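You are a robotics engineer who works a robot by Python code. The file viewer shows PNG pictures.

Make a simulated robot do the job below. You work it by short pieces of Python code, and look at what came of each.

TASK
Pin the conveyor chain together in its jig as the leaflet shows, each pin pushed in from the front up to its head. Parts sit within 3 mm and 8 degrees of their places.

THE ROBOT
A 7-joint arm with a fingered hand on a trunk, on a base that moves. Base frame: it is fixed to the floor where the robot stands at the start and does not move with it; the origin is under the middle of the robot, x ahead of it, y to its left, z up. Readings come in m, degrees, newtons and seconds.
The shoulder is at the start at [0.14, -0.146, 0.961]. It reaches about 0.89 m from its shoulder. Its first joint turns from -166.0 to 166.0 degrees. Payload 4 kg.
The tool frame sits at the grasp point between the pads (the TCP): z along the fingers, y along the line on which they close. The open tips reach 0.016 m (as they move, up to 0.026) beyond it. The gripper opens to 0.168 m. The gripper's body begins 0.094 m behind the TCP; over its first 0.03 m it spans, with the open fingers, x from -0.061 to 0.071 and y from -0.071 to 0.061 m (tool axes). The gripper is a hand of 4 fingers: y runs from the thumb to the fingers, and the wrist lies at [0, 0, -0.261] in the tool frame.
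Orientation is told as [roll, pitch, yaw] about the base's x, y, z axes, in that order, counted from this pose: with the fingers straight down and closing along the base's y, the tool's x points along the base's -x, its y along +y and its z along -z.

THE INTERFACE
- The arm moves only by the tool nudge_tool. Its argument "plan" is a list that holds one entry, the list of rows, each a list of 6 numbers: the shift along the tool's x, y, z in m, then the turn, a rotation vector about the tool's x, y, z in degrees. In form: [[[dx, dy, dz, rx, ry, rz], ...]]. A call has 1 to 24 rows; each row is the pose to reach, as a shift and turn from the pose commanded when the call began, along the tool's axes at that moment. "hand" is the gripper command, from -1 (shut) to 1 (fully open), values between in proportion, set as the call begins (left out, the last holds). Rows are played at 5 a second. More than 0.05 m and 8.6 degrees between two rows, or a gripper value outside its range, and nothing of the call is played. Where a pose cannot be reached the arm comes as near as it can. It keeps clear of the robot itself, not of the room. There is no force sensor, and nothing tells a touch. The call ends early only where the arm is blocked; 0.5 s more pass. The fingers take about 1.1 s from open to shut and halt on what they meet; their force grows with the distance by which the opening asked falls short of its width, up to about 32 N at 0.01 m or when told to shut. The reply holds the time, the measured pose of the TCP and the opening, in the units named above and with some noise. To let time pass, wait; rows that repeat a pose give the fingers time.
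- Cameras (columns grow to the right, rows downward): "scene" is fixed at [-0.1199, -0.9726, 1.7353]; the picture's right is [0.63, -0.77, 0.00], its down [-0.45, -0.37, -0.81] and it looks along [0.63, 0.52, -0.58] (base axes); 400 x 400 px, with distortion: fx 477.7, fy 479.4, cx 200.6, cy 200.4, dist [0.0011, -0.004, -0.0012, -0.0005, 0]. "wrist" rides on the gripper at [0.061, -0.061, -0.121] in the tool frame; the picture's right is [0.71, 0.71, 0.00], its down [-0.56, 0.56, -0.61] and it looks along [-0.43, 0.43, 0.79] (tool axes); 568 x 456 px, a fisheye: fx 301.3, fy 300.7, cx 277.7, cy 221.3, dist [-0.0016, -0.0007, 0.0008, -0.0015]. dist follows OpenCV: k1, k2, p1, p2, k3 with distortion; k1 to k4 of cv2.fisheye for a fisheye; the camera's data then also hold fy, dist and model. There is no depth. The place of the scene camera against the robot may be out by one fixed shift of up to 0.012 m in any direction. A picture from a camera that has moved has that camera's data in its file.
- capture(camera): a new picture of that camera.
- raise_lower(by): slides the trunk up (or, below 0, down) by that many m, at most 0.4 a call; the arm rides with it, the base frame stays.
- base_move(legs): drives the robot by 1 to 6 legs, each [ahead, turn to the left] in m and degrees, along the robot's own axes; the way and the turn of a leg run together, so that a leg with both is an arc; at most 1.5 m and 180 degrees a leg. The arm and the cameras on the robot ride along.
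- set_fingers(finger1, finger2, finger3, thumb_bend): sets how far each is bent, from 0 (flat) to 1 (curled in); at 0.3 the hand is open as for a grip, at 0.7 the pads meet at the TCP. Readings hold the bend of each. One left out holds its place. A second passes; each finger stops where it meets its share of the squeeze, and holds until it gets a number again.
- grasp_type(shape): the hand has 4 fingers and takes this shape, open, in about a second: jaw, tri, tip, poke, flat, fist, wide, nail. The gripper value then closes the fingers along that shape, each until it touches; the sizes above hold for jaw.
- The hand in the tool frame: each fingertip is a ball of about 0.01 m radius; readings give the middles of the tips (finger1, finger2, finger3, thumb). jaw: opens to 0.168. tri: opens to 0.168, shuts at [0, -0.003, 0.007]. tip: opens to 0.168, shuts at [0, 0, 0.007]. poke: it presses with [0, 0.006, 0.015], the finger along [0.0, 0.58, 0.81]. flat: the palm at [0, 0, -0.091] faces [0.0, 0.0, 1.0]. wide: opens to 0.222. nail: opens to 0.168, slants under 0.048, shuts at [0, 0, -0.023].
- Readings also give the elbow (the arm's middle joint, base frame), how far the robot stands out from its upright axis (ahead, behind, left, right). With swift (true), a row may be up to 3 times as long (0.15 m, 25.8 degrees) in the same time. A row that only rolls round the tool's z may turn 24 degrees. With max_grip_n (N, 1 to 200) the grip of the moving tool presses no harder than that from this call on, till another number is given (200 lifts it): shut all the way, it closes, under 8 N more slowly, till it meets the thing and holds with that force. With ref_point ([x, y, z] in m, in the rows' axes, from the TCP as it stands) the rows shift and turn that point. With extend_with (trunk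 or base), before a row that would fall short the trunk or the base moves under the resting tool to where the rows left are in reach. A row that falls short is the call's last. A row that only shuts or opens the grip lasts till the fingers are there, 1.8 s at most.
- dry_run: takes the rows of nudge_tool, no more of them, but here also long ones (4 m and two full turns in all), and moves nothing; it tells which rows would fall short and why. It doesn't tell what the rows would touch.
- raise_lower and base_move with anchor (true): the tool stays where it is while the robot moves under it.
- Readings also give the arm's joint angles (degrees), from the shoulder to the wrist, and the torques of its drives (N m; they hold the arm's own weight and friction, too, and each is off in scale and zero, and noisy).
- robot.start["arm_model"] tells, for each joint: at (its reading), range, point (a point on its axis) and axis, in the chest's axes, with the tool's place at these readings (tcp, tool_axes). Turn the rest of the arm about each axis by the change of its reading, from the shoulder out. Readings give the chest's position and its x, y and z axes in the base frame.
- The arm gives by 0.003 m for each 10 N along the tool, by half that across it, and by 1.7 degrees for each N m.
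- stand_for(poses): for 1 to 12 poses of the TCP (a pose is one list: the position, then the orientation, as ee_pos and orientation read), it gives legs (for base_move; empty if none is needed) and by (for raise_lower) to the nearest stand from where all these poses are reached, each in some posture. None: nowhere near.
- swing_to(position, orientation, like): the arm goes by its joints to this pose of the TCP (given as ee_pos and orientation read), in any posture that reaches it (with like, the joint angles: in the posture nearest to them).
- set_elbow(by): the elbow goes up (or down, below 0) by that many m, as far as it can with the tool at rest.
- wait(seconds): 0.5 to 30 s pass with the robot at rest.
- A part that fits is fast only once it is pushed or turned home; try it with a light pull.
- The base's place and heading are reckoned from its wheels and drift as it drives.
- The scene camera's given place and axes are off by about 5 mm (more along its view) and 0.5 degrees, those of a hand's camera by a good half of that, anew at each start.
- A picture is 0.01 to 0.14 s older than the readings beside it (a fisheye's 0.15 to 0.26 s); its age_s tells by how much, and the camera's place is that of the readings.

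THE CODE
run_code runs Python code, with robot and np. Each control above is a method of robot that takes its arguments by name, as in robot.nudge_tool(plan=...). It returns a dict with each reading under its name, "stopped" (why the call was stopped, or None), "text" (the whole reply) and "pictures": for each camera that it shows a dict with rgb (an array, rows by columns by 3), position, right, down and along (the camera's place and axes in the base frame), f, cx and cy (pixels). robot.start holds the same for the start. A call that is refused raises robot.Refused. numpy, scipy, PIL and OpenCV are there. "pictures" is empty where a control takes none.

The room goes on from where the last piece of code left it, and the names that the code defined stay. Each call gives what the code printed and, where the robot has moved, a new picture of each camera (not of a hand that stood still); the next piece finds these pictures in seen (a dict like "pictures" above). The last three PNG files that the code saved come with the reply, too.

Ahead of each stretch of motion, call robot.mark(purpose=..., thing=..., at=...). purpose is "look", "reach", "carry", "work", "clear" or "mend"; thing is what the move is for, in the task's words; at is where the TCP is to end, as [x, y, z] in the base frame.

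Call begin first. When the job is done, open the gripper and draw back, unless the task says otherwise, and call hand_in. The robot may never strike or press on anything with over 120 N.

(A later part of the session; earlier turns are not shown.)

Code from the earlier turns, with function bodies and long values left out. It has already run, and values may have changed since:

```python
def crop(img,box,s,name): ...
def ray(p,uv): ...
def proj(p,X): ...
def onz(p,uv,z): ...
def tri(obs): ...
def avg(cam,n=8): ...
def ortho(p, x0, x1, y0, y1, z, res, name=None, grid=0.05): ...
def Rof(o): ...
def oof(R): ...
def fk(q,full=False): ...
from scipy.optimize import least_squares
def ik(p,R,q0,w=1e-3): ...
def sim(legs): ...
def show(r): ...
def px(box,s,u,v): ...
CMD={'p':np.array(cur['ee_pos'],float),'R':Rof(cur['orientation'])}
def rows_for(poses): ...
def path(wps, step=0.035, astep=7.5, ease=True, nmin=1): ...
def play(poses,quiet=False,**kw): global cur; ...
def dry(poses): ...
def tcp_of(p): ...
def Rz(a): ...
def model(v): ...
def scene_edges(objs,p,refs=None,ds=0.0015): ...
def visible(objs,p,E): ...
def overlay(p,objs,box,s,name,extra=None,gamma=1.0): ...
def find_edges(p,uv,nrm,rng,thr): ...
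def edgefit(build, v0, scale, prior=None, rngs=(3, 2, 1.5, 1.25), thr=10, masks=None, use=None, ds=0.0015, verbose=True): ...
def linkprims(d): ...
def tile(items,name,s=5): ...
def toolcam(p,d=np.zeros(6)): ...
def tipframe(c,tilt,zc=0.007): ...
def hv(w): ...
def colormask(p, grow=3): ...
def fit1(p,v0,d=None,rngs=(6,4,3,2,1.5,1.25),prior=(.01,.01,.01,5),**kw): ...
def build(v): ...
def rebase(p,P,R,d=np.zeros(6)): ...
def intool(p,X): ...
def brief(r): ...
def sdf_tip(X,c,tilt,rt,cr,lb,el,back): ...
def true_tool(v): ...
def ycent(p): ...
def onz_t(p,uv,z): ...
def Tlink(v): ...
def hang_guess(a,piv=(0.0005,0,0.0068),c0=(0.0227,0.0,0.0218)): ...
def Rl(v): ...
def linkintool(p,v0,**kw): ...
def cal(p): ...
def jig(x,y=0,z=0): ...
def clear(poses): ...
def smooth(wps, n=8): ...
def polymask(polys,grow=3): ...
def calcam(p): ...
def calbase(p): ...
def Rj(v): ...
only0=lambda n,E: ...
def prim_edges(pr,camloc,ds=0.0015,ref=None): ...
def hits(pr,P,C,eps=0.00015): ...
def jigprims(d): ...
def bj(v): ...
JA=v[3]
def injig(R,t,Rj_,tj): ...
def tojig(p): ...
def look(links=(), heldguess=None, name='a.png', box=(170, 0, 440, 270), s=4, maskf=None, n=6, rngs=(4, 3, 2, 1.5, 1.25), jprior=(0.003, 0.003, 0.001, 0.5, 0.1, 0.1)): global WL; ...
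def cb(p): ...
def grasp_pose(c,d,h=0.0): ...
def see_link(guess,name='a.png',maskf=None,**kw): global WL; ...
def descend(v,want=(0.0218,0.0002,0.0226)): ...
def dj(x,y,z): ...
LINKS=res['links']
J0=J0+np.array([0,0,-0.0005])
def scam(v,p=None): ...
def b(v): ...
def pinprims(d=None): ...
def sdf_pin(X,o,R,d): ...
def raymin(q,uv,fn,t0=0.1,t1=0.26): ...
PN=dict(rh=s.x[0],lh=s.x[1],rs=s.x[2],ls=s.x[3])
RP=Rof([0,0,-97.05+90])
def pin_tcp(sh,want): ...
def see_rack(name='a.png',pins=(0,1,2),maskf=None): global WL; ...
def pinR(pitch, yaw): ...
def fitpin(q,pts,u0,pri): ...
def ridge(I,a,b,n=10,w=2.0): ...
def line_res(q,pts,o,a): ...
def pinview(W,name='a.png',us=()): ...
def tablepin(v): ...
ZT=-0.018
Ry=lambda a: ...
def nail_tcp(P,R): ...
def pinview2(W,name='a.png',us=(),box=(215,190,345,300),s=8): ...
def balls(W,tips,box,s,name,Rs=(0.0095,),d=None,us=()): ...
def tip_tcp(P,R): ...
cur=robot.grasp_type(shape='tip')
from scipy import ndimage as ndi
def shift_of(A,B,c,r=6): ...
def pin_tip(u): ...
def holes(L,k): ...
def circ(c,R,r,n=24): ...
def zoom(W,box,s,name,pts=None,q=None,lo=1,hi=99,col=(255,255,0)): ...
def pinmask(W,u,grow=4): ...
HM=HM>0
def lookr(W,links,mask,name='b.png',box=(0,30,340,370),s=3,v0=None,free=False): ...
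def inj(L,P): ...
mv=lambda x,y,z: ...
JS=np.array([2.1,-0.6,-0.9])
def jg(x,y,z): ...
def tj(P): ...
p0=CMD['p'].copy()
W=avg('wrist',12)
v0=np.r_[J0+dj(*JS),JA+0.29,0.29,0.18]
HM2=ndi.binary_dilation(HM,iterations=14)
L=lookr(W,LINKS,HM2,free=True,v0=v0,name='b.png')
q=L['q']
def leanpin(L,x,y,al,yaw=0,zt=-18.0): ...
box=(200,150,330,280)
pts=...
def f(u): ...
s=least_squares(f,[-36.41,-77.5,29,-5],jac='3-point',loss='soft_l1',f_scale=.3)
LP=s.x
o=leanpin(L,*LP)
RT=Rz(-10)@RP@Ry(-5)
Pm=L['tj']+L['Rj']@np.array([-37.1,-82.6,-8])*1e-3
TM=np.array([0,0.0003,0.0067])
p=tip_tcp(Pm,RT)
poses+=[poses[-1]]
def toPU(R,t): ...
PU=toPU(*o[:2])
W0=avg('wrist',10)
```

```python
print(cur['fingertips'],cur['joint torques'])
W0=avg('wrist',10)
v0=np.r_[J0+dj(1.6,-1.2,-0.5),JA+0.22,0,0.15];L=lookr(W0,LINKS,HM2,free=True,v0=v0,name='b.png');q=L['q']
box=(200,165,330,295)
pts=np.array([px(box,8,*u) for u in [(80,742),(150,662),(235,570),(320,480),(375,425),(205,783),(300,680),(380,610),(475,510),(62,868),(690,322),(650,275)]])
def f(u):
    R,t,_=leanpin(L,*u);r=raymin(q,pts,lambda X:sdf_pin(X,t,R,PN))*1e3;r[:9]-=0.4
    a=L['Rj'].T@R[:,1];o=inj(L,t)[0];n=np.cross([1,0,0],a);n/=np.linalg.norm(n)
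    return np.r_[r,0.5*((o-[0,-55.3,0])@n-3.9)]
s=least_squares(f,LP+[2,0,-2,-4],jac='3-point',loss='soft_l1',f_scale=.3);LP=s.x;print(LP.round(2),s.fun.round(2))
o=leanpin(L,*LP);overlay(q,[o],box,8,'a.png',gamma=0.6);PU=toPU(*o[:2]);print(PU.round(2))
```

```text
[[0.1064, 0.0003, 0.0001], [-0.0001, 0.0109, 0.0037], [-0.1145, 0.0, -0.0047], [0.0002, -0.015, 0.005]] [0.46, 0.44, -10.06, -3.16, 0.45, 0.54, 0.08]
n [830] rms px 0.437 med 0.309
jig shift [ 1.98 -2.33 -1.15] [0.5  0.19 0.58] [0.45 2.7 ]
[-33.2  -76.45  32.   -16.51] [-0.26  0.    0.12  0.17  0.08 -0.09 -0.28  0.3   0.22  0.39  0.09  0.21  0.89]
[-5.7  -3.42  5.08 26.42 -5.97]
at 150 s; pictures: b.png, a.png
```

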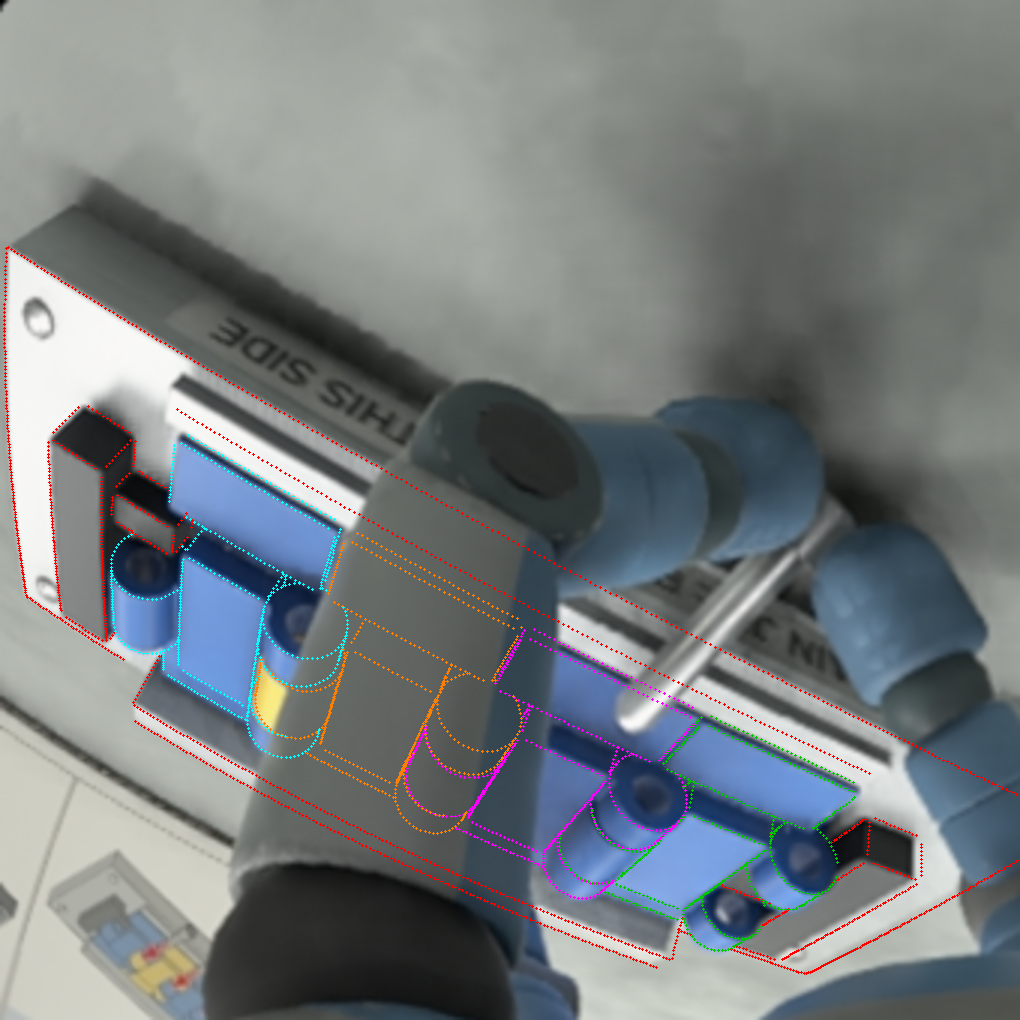

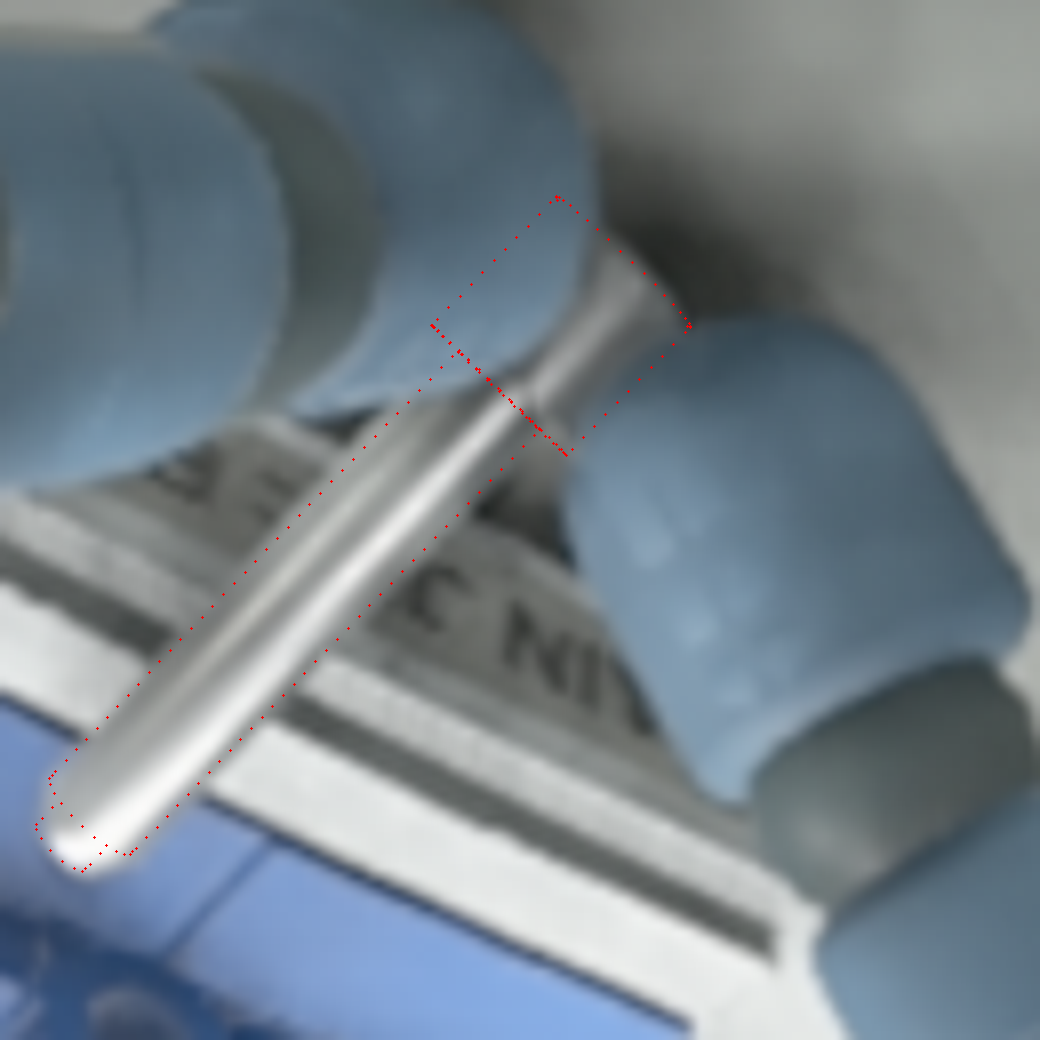

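```python
p0=CMD['p'].copy()
off=CMD['R']@np.array([-1.0,-2.4,0])*1e-3;off[2]=0
RT2=Rz(-4)@RT;Pm2=Pm+off;Pm2[2]=J0[2]+ZT+0.0078;p=tip_tcp(Pm2,RT2);up=np.array([0,0,0.0025])
play([(p0+up*0.4,RT),(p0+up,RT),(p+up,RT2),(p+up*0.5,RT2),(p,RT2),(p,RT2),(p,RT2)],hand=hv(0.022),max_grip_n=200,quiet=True);brief(cur);print(cur['bend'],cur['ee_pos'],CMD['p'],cur['orientation'],cur['clock'])
W0=avg('wrist',10);PU=toPU(*o[:2]);print(PU.round(2));pinview2(W0,'a.png',[PU],box=box)
```

```text
z 0.8675 cmd 0.8662 tau [-11.05, -4.36, 0.95, 0.0] tips [-0.0001, 0.0141, 0.0042] [0.0007, -0.016, 0.0048] w 0.0204
[0.2, 0.69, 0.12, 0.65] [0.5761, -0.2874, 0.8675] [ 0.5736 -0.2902  0.8662] [0.1, -5.3, -20.3] 152.4
[-4.86 -0.7   4.2  26.39 -2.16]
at 152 s; pictures: scene, wrist, a.png
```

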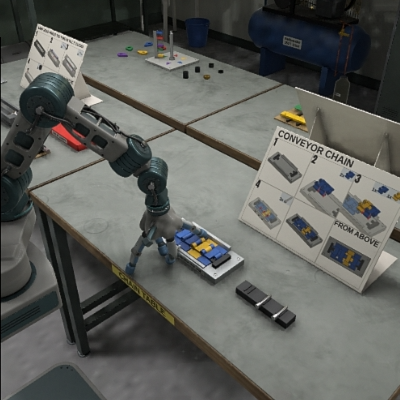

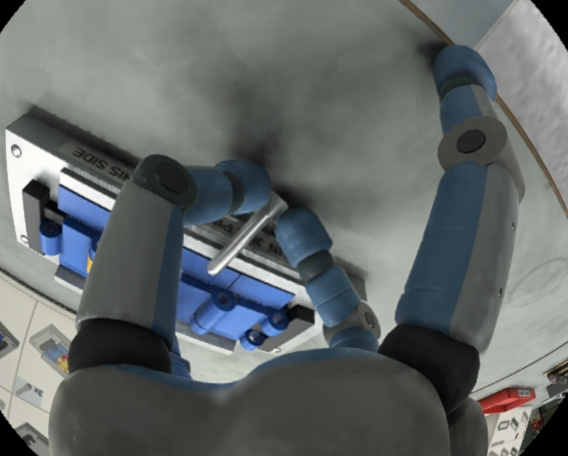

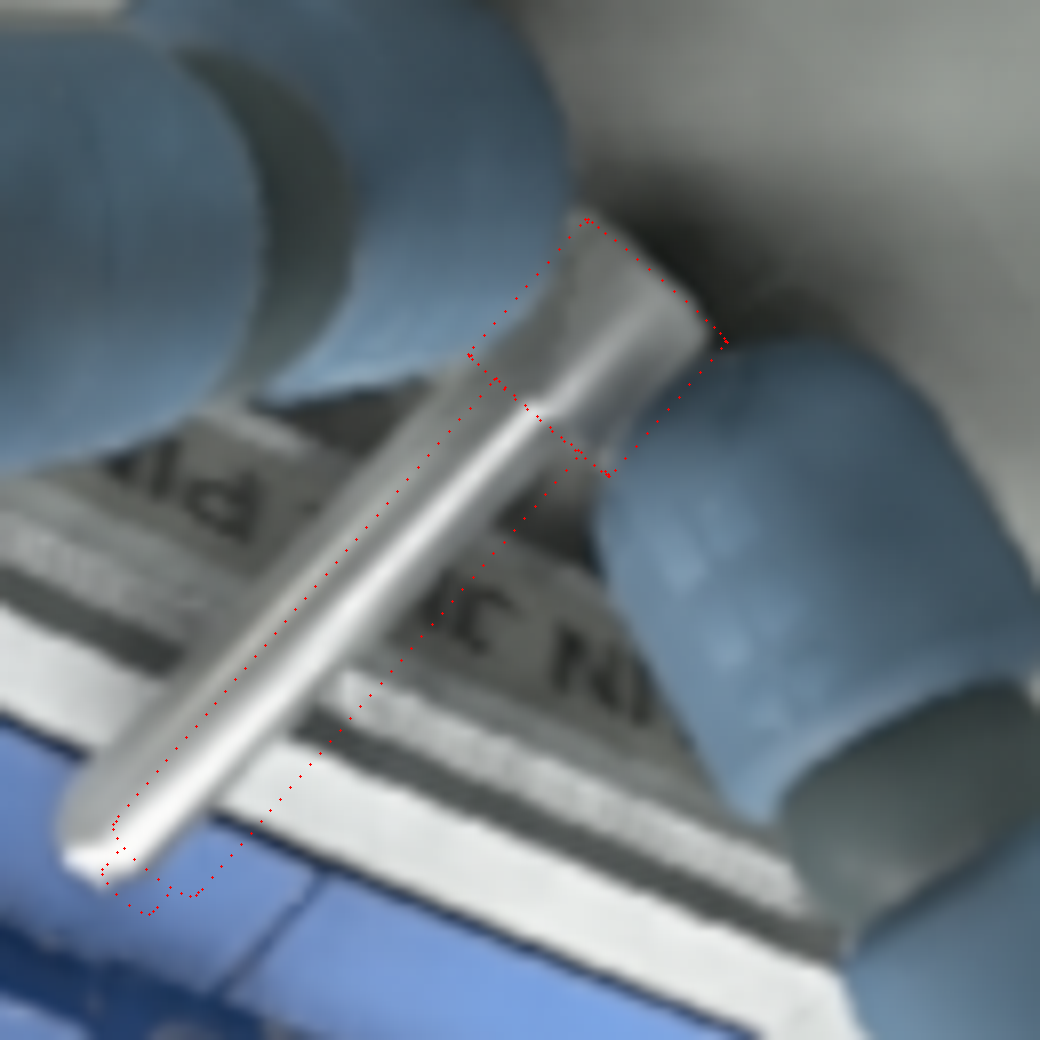

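```python
print(cur['fingertips'],cur['joint torques'])
Ree=Rof(cur['orientation'])
for t in cur['fingertips']: print(tj(CMD['p']+[0,0,0.0005]+Ree@np.array(t)).round(1))
W=avg('wrist',10);S=avg('scene',12)
crop(W['rgb'],(0,100,380,400),3,'a.png');crop(S['rgb'],(120,195,250,300),8,'b.png')
```

```text
[[0.1075, -0.0003, 0.0006], [-0.0001, 0.0141, 0.0042], [-0.1159, 0.0003, -0.0063], [0.0007, -0.016, 0.0048]] [1.52, 1.2, -11.05, -4.36, 0.95, 0.0, 0.32]
[ -58.3 -187.8  -12.7]
[-48.2 -79.8  -6.3]
[-9.1 28.5 14.9]
[-19.1 -87.3  -7. ]
at 152 s; pictures: a.png, b.png
```

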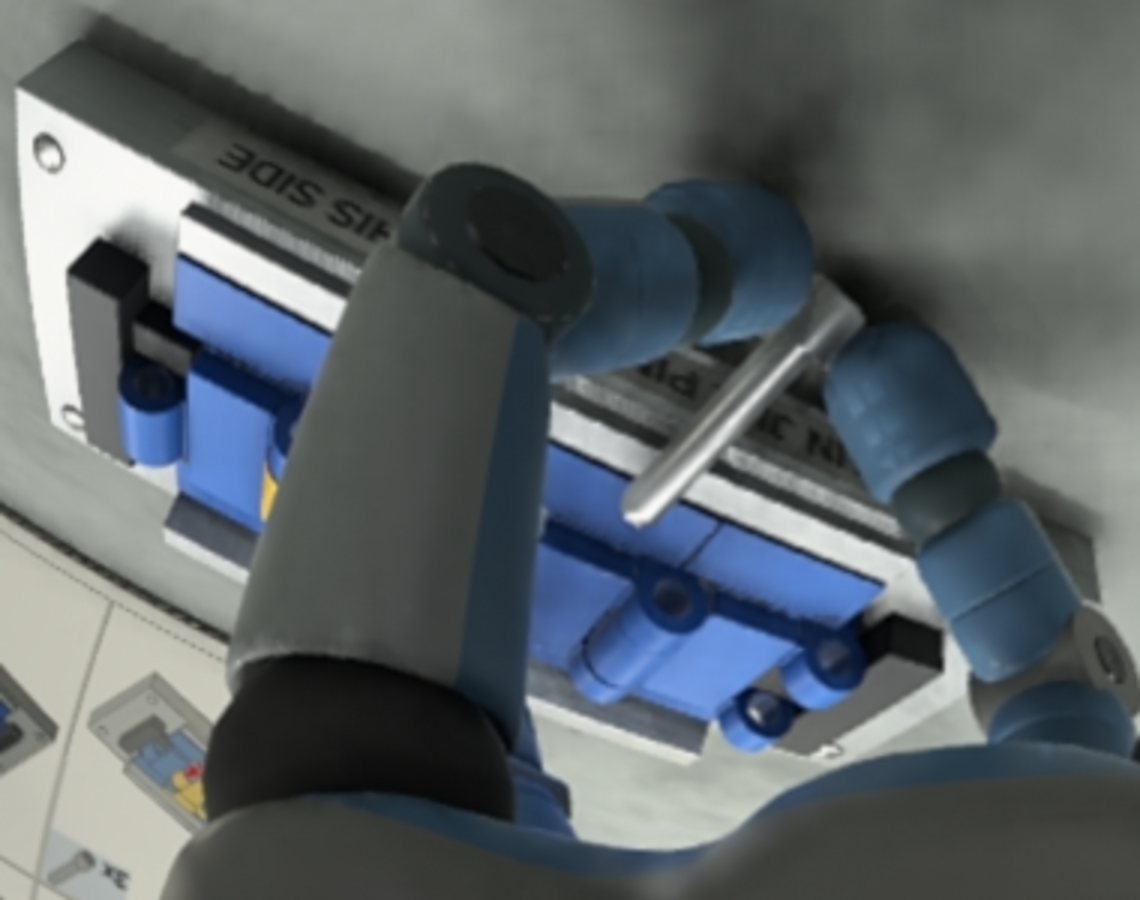

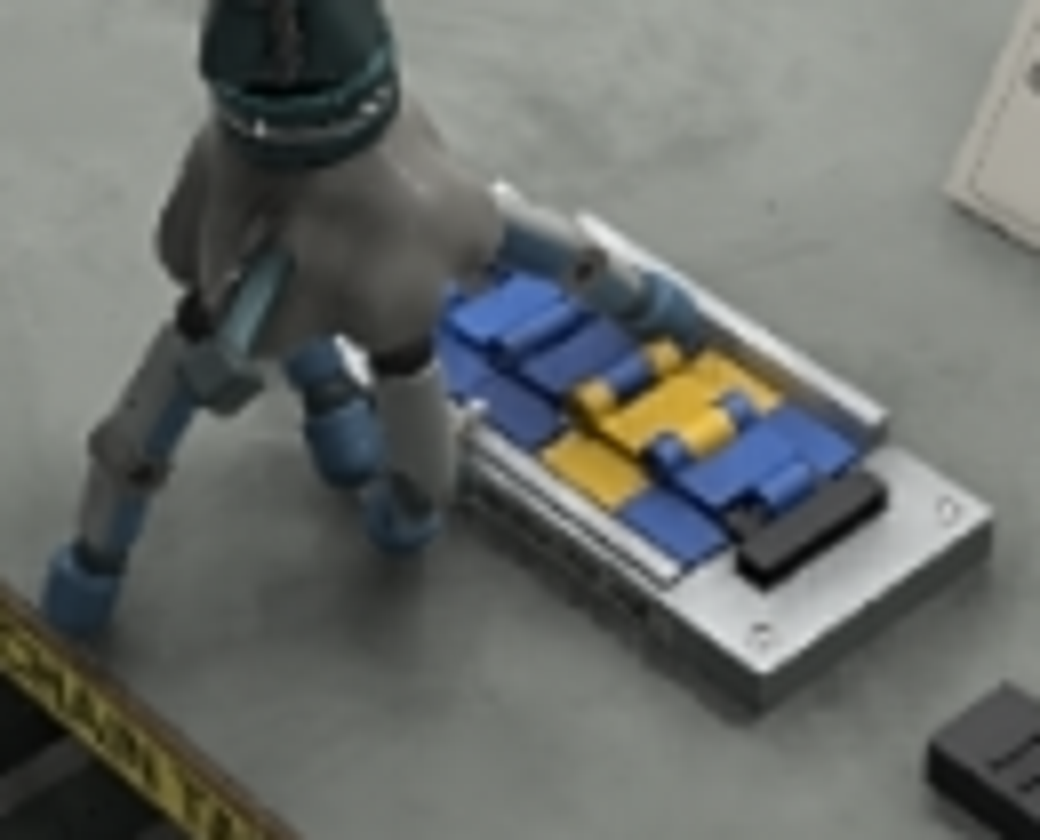

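```python
cur=robot.set_fingers(finger1=0.0,finger3=0.0);brief(cur);print(cur['bend'],cur['fingertips'],cur['ee_pos'],CMD['p'],cur['orientation'],cur['joint torques'])
W0=avg('wrist',10)
v0=np.r_[J0+dj(1.6,-1.2,-0.5),JA+0.22,0,0.15];L=lookr(W0,LINKS,HM2,free=True,v0=v0,name='b.png');q=L['q']
overlay(q,[leanpin(L,*LP)],box,8,'a.png',gamma=0.6)
```

```text
z 0.8675 cmd 0.8662 tau [-12.01, -4.63, -0.03, -0.06] tips [-0.0001, 0.0141, 0.0042] [0.0007, -0.016, 0.0048] w 0.1134
[0.0, 0.69, 0.0, 0.65] [[0.1264, 0.0005, -0.0152], [-0.0001, 0.0141, 0.0042], [-0.1263, -0.0004, -0.0154], [0.0007, -0.016, 0.0048]] [0.5761, -0.288, 0.8675] [ 0.5736 -0.2902  0.8662] [0.2, -5.2, -21.0] [-0.08, 0.35, -12.01, -4.63, -0.03, -0.06, 0.08]
n [691] rms px 0.423 med 0.301
jig shift [ 1.9  -1.14 -0.04] [0.4  0.11 0.18] [0.17 2.7 ]
at 153 s; pictures: scene, wrist, b.png, a.png
```

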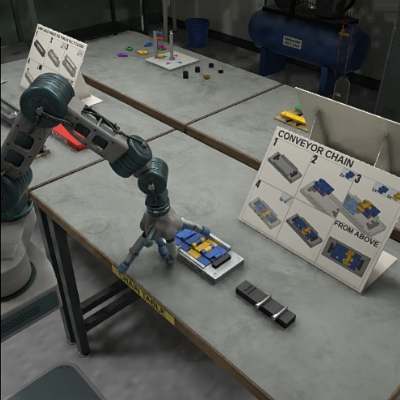

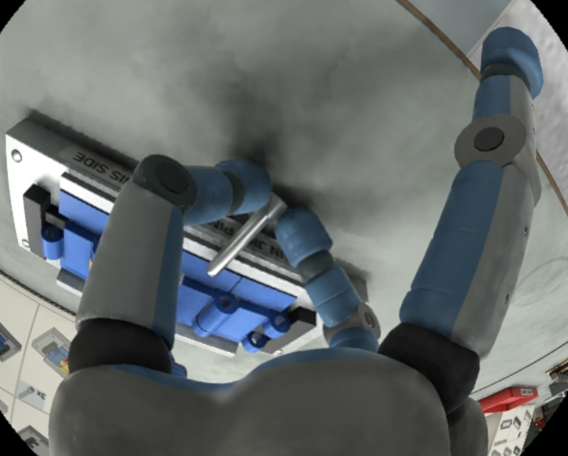

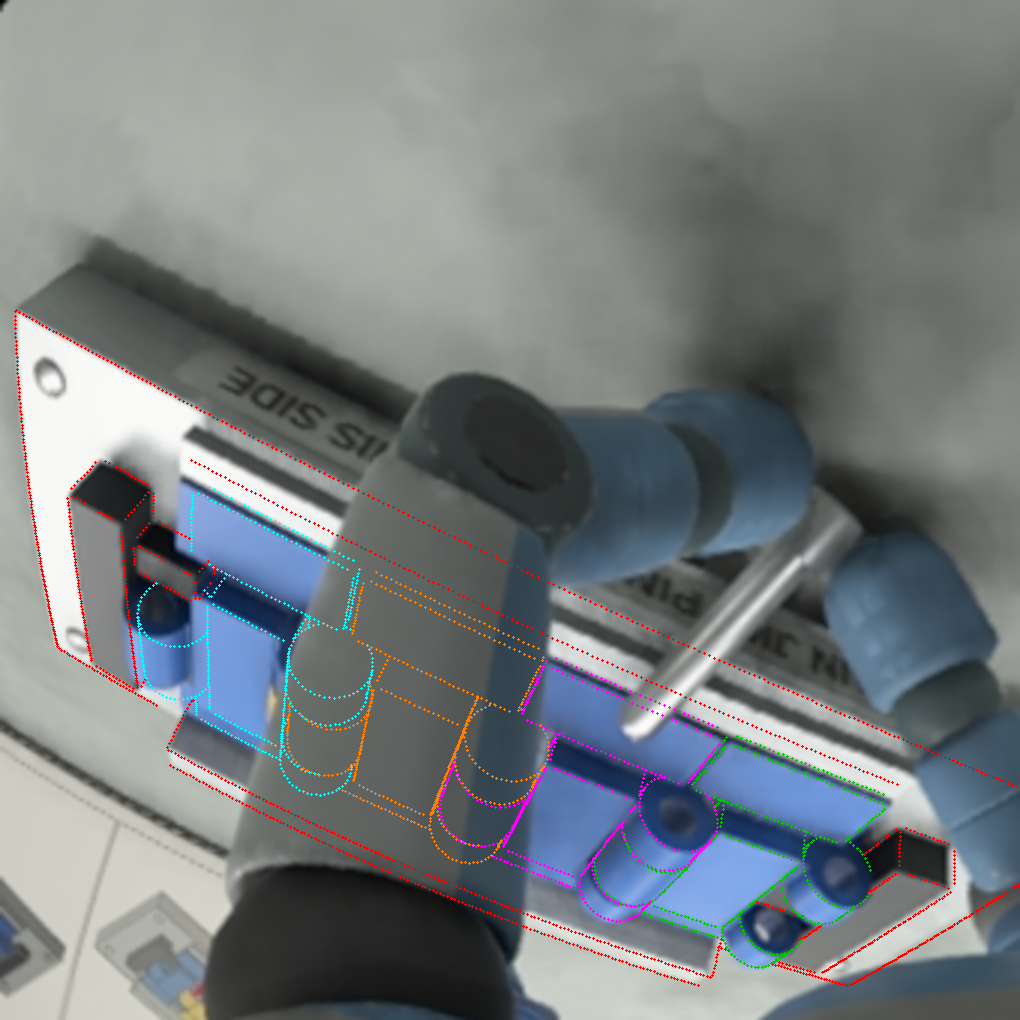

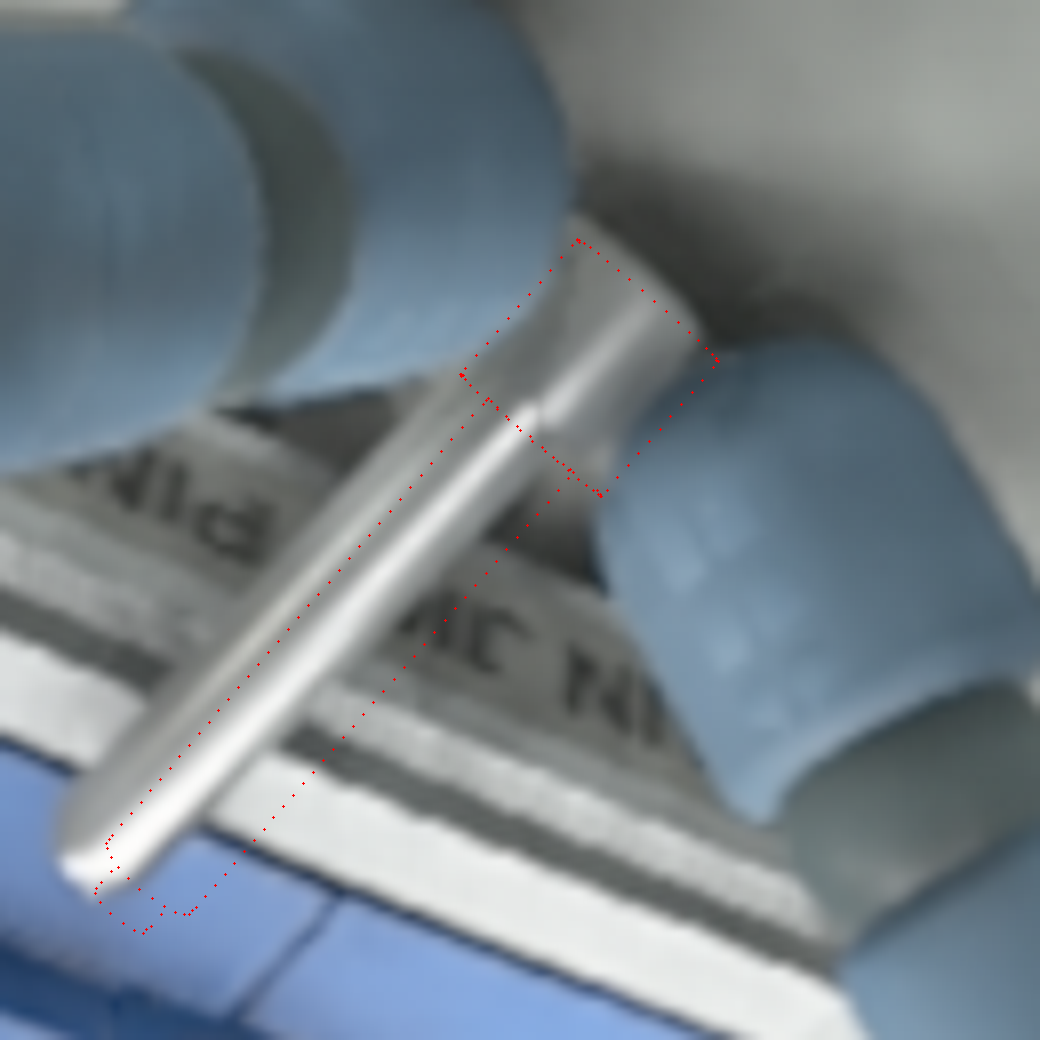

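```python
p=CMD['p']-[0,0,0.003]
play([(p,RT2)]*3,max_grip_n=4,quiet=True);brief(cur);print(cur['bend'],cur['ee_pos'],CMD['p'],cur['orientation'],cur['joint torques'],cur['clock'])
W1=avg('wrist',10);PU=np.array([-4.6,-1.2,2.6,27,-3.5]);pinview2(W1,'a.png',[PU],box=box)
```

```text
z 0.8658 cmd 0.8632 tau [-10.68, -3.66, -0.02, -0.11] tips [-0.0001, 0.0141, 0.0042] [-0.0002, -0.0154, 0.0044] w 0.1142
[0.0, 0.69, 0.01, 0.65] [0.5764, -0.2887, 0.8658] [ 0.5736 -0.2902  0.8632] [0.1, -5.3, -20.9] [0.03, 0.14, -10.68, -3.66, -0.02, -0.11, 0.06] 154.0
at 154 s; pictures: scene, wrist, a.png
```

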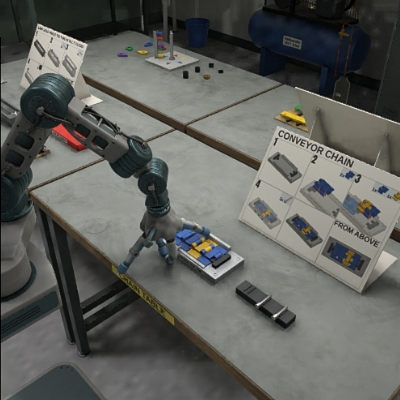

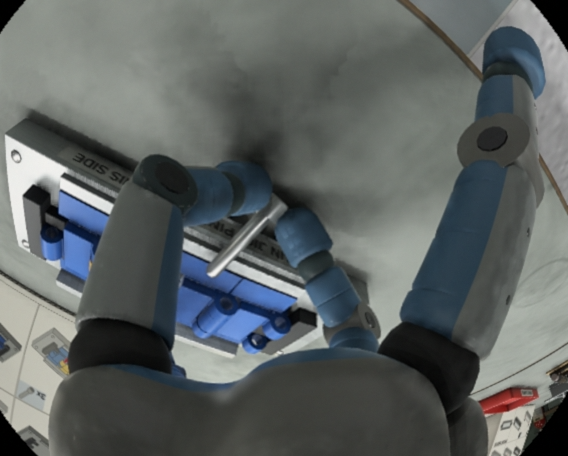

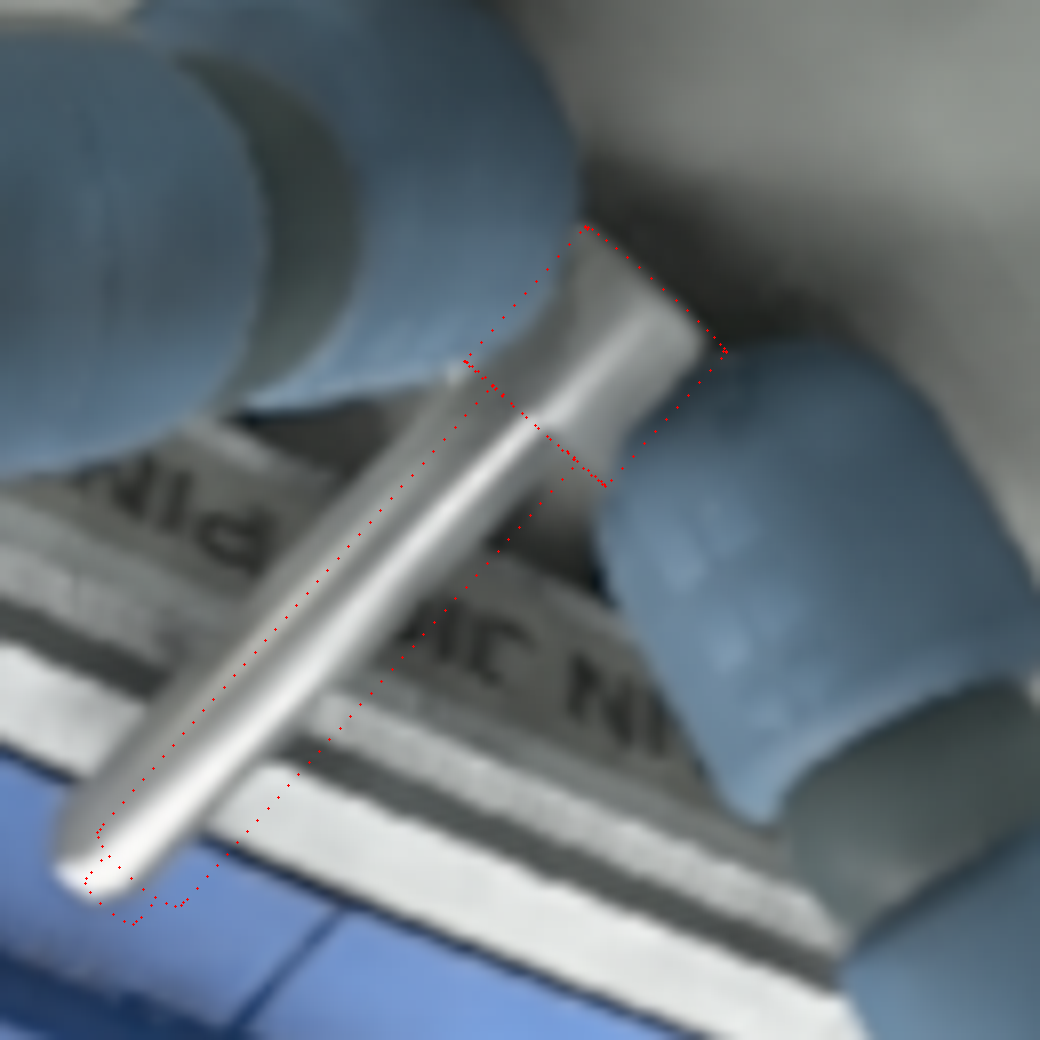

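```python
cur=robot.set_fingers(finger2=0.76,thumb_bend=0.73);brief(cur);print(cur['bend'],cur['ee_pos'],CMD['p'],cur['orientation'],cur['joint torques'],cur['clock'])
W2=avg('wrist',10);pinview2(W2,'a.png',[PU],box=box)
```

```text
z 0.8658 cmd 0.8632 tau [-10.6, -3.4, -0.37, 0.12] tips [0.0002, 0.0128, 0.0035] [0.0003, -0.0149, 0.0041] w 0.1142
[0.0, 0.69, 0.01, 0.66] [0.5762, -0.2892, 0.8658] [ 0.5736 -0.2902  0.8632] [0.1, -5.3, -21.0] [-0.54, -0.04, -10.6, -3.4, -0.37, 0.12, 0.07] 155.0
at 155 s; pictures: scene, wrist, a.png
```

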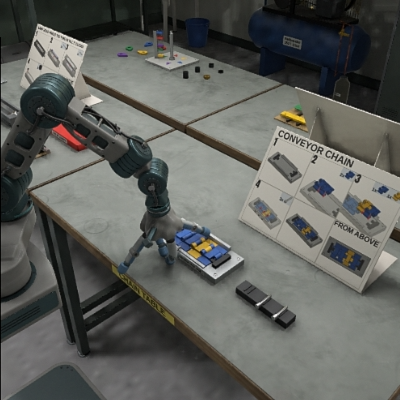

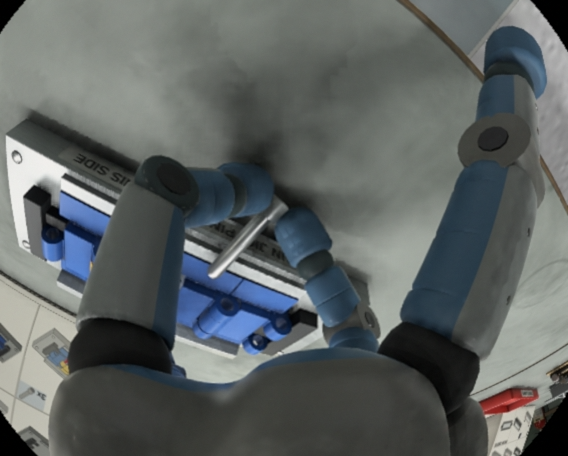

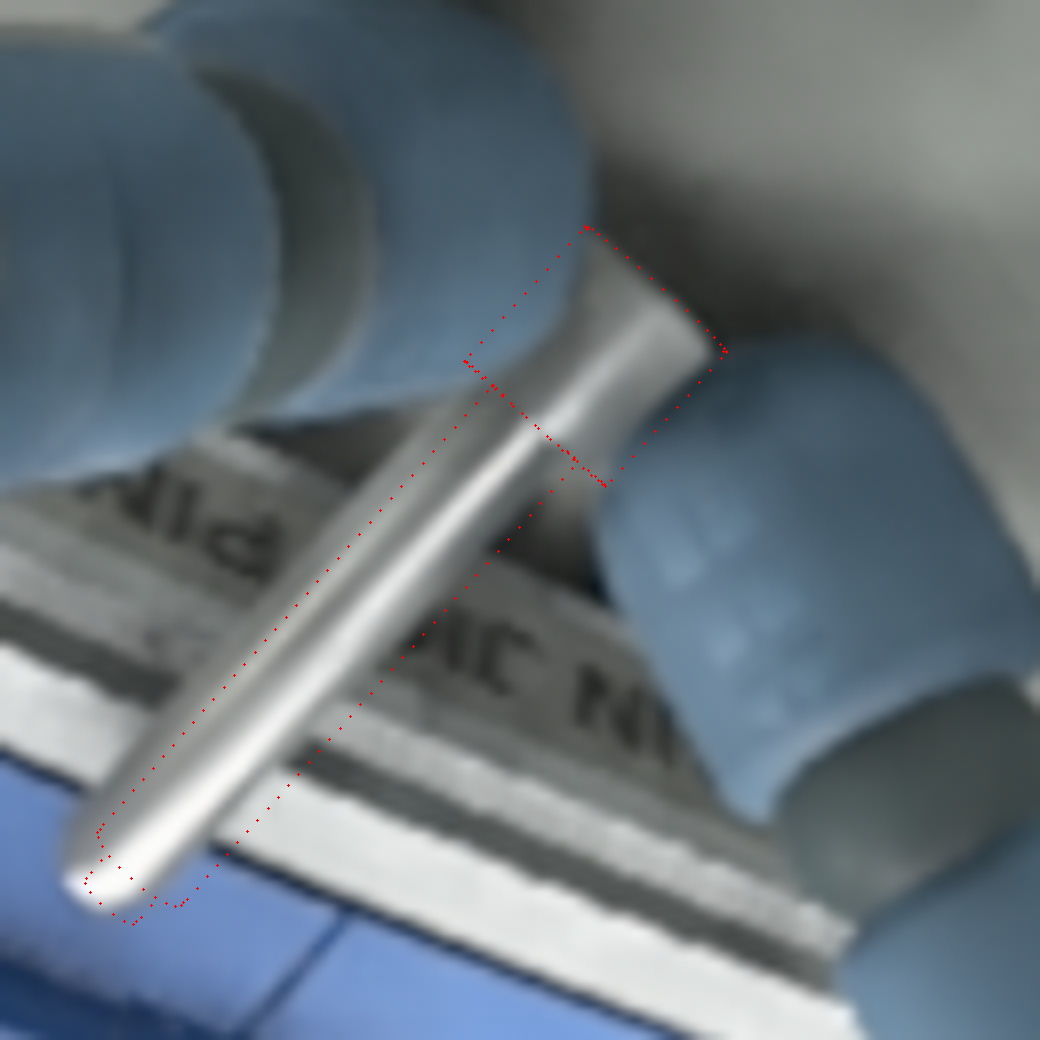

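```python
p0=CMD['p'].copy()
robot.mark(purpose='carry',thing='first pin',at=(p0+[0,0,0.02]).round(4).tolist())
play([(p0+[0,0,z*1e-3],RT2) for z in (2,4.5,7,9.5,9.5,9.5)],quiet=True);brief(cur);print(cur['bend'],cur['ee_pos'],CMD['p'],cur['orientation'],cur['clock'])
W3=avg('wrist',10);pinview2(W3,'a.png',[PU],box=box)
```

```text
z 0.8723 cmd 0.8727 tau [-11.8, -4.65, -0.03, -0.1] tips [-0.0001, 0.012, 0.0042] [-0.0013, -0.0129, 0.0047] w 0.1142
[0.0, 0.7, 0.01, 0.67] [0.5761, -0.2883, 0.8723] [ 0.5736 -0.2902  0.8727] [0.2, -5.1, -20.8] 156.3
at 156 s; pictures: scene, wrist, a.png
```

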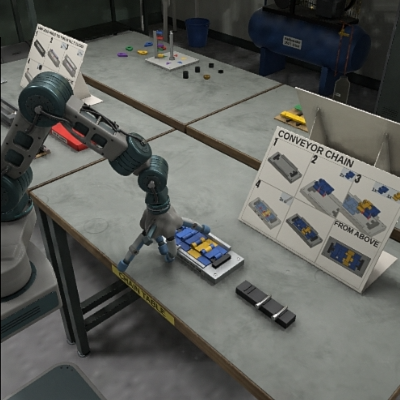

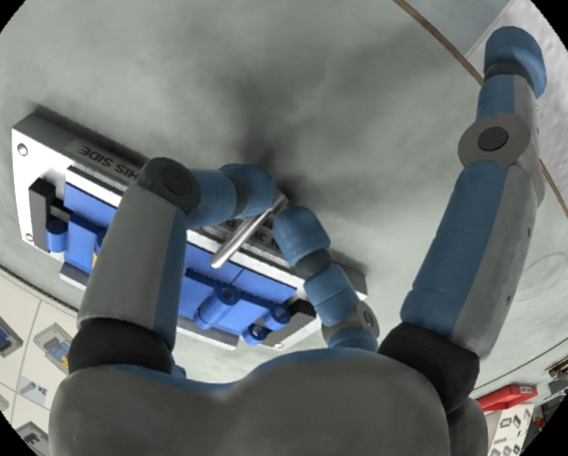

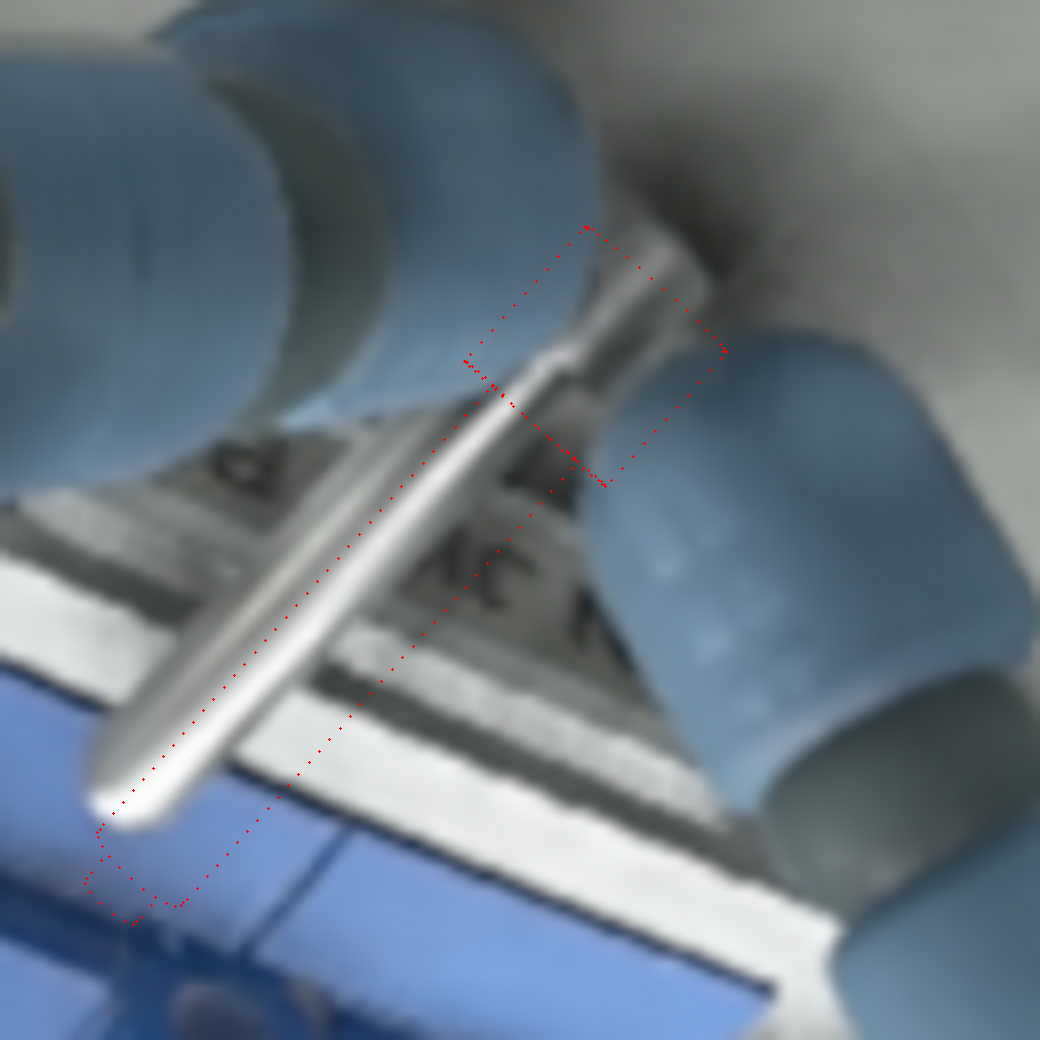

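```python
robot.mark(purpose='mend',thing='first pin',at=p0.round(4).tolist())
p=CMD['p']+[0,0,0.005]
play([(p,RT2)]*4,hand=hv(0.032),max_grip_n=200,quiet=True);brief(cur);print(cur['bend'],cur['ee_pos'],CMD['p'],cur['orientation'],cur['clock'])
W=avg('wrist',12)
HM3=ndi.binary_dilation(HM,iterations=22)
L=look(links=LINKS,name='b.png',box=(0,90,380,390),s=3,maskf=HM3,rngs=(5,4,3,2,1.5),jprior=(.004,.004,.002,.5,.2,.2));q=L['q']
box=(200,150,330,280);overlay(q,[leanpin(L,*LP)],box,8,'a.png',gamma=0.6)
```

```text
z 0.8778 cmd 0.8777 tau [-12.01, -4.8, -0.01, -0.04] tips [-0.0003, 0.0246, 0.0068] [-0.0003, -0.0245, 0.0064] w 0.0315
[0.05, 0.63, 0.05, 0.62] [0.5766, -0.2894, 0.8778] [ 0.5736 -0.2902  0.8777] [0.2, -5.1, -20.8] 157.2
n [589] rms px 0.429 med 0.252
jig shift mm [ 2.52 -0.78 -0.33] ang [ 0.31  0.07 -0.06]
link -59.57 3.07 0.01
link -21.26 2.72 -2.59
link 16.49 0.69 0.06
link 58.57 3.06 -1.04
at 157 s; pictures: scene, wrist, b.png, a.png
```

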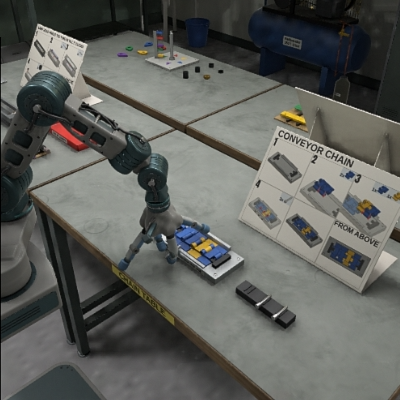

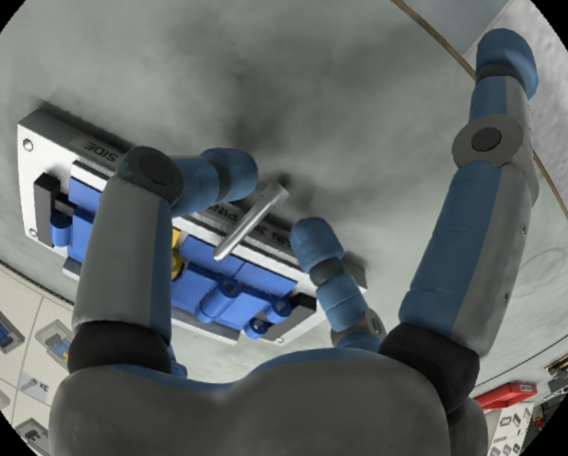

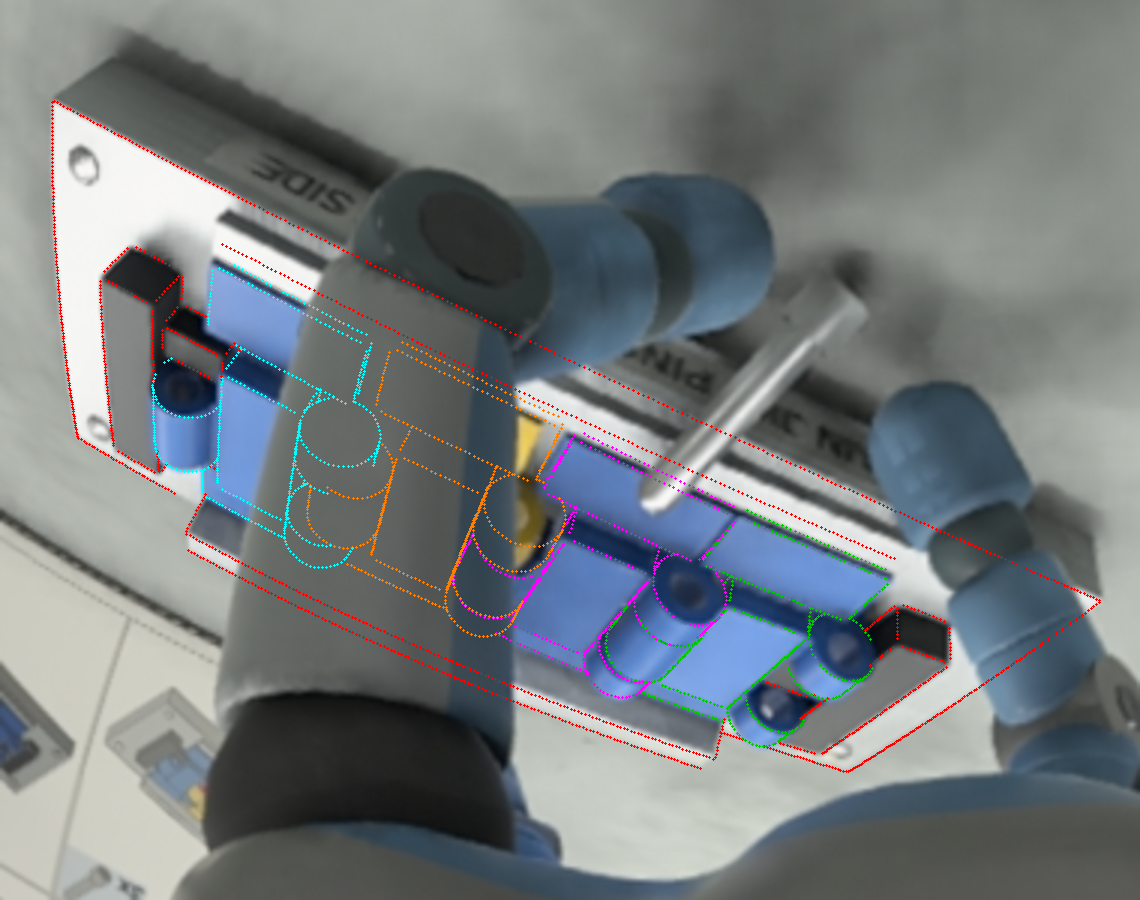

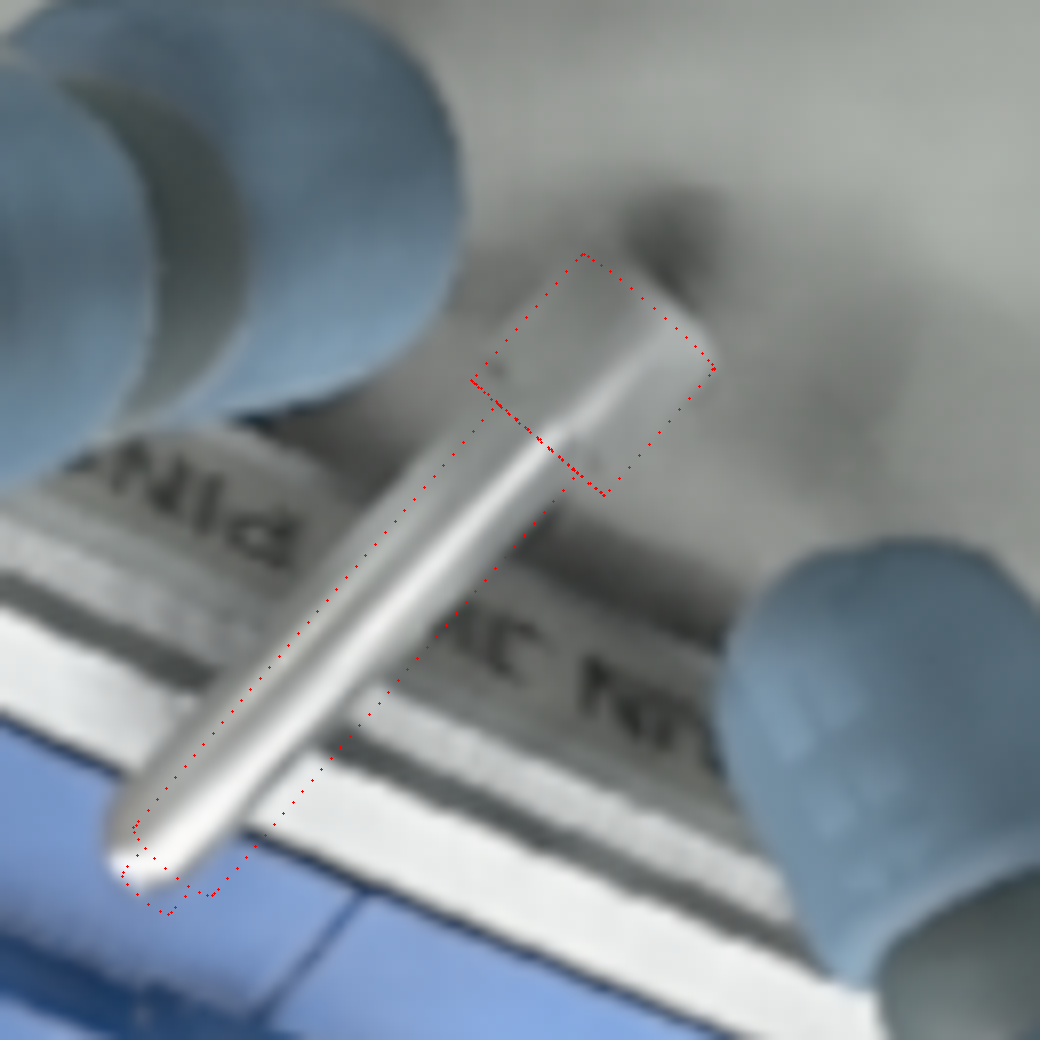

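```python
W=avg('wrist',24)
zoom(W,(10,100,90,180),12,'a.png',lo=0.5,hi=99.5);zoom(W,(270,250,350,330),12,'b.png',lo=0.5,hi=99.5)
def onplane(L,uv,ax,val):
    q=L['q'];dr=ray(q,uv)[0]@L['Rj'];o=inj(L,q['position'])[0];return (o+dr*(val-o[ax])/dr[ax]).round(2)
bx=(0,90,380,390)
for n,u in (('top corner',(53,100)),('bottom corner',(117,58))): print(n,onplane(L,px(bx,3,*u),1,-55.3),onplane(L,px(bx,3,*u),0,124))
```

```text
top corner [123.82 -55.3   -0.05] [124.   -55.13  -0.23]
bottom corner [123.29 -55.3  -20.47] [124.   -54.61 -21.32]
at 157 s; pictures: a.png, b.png
```

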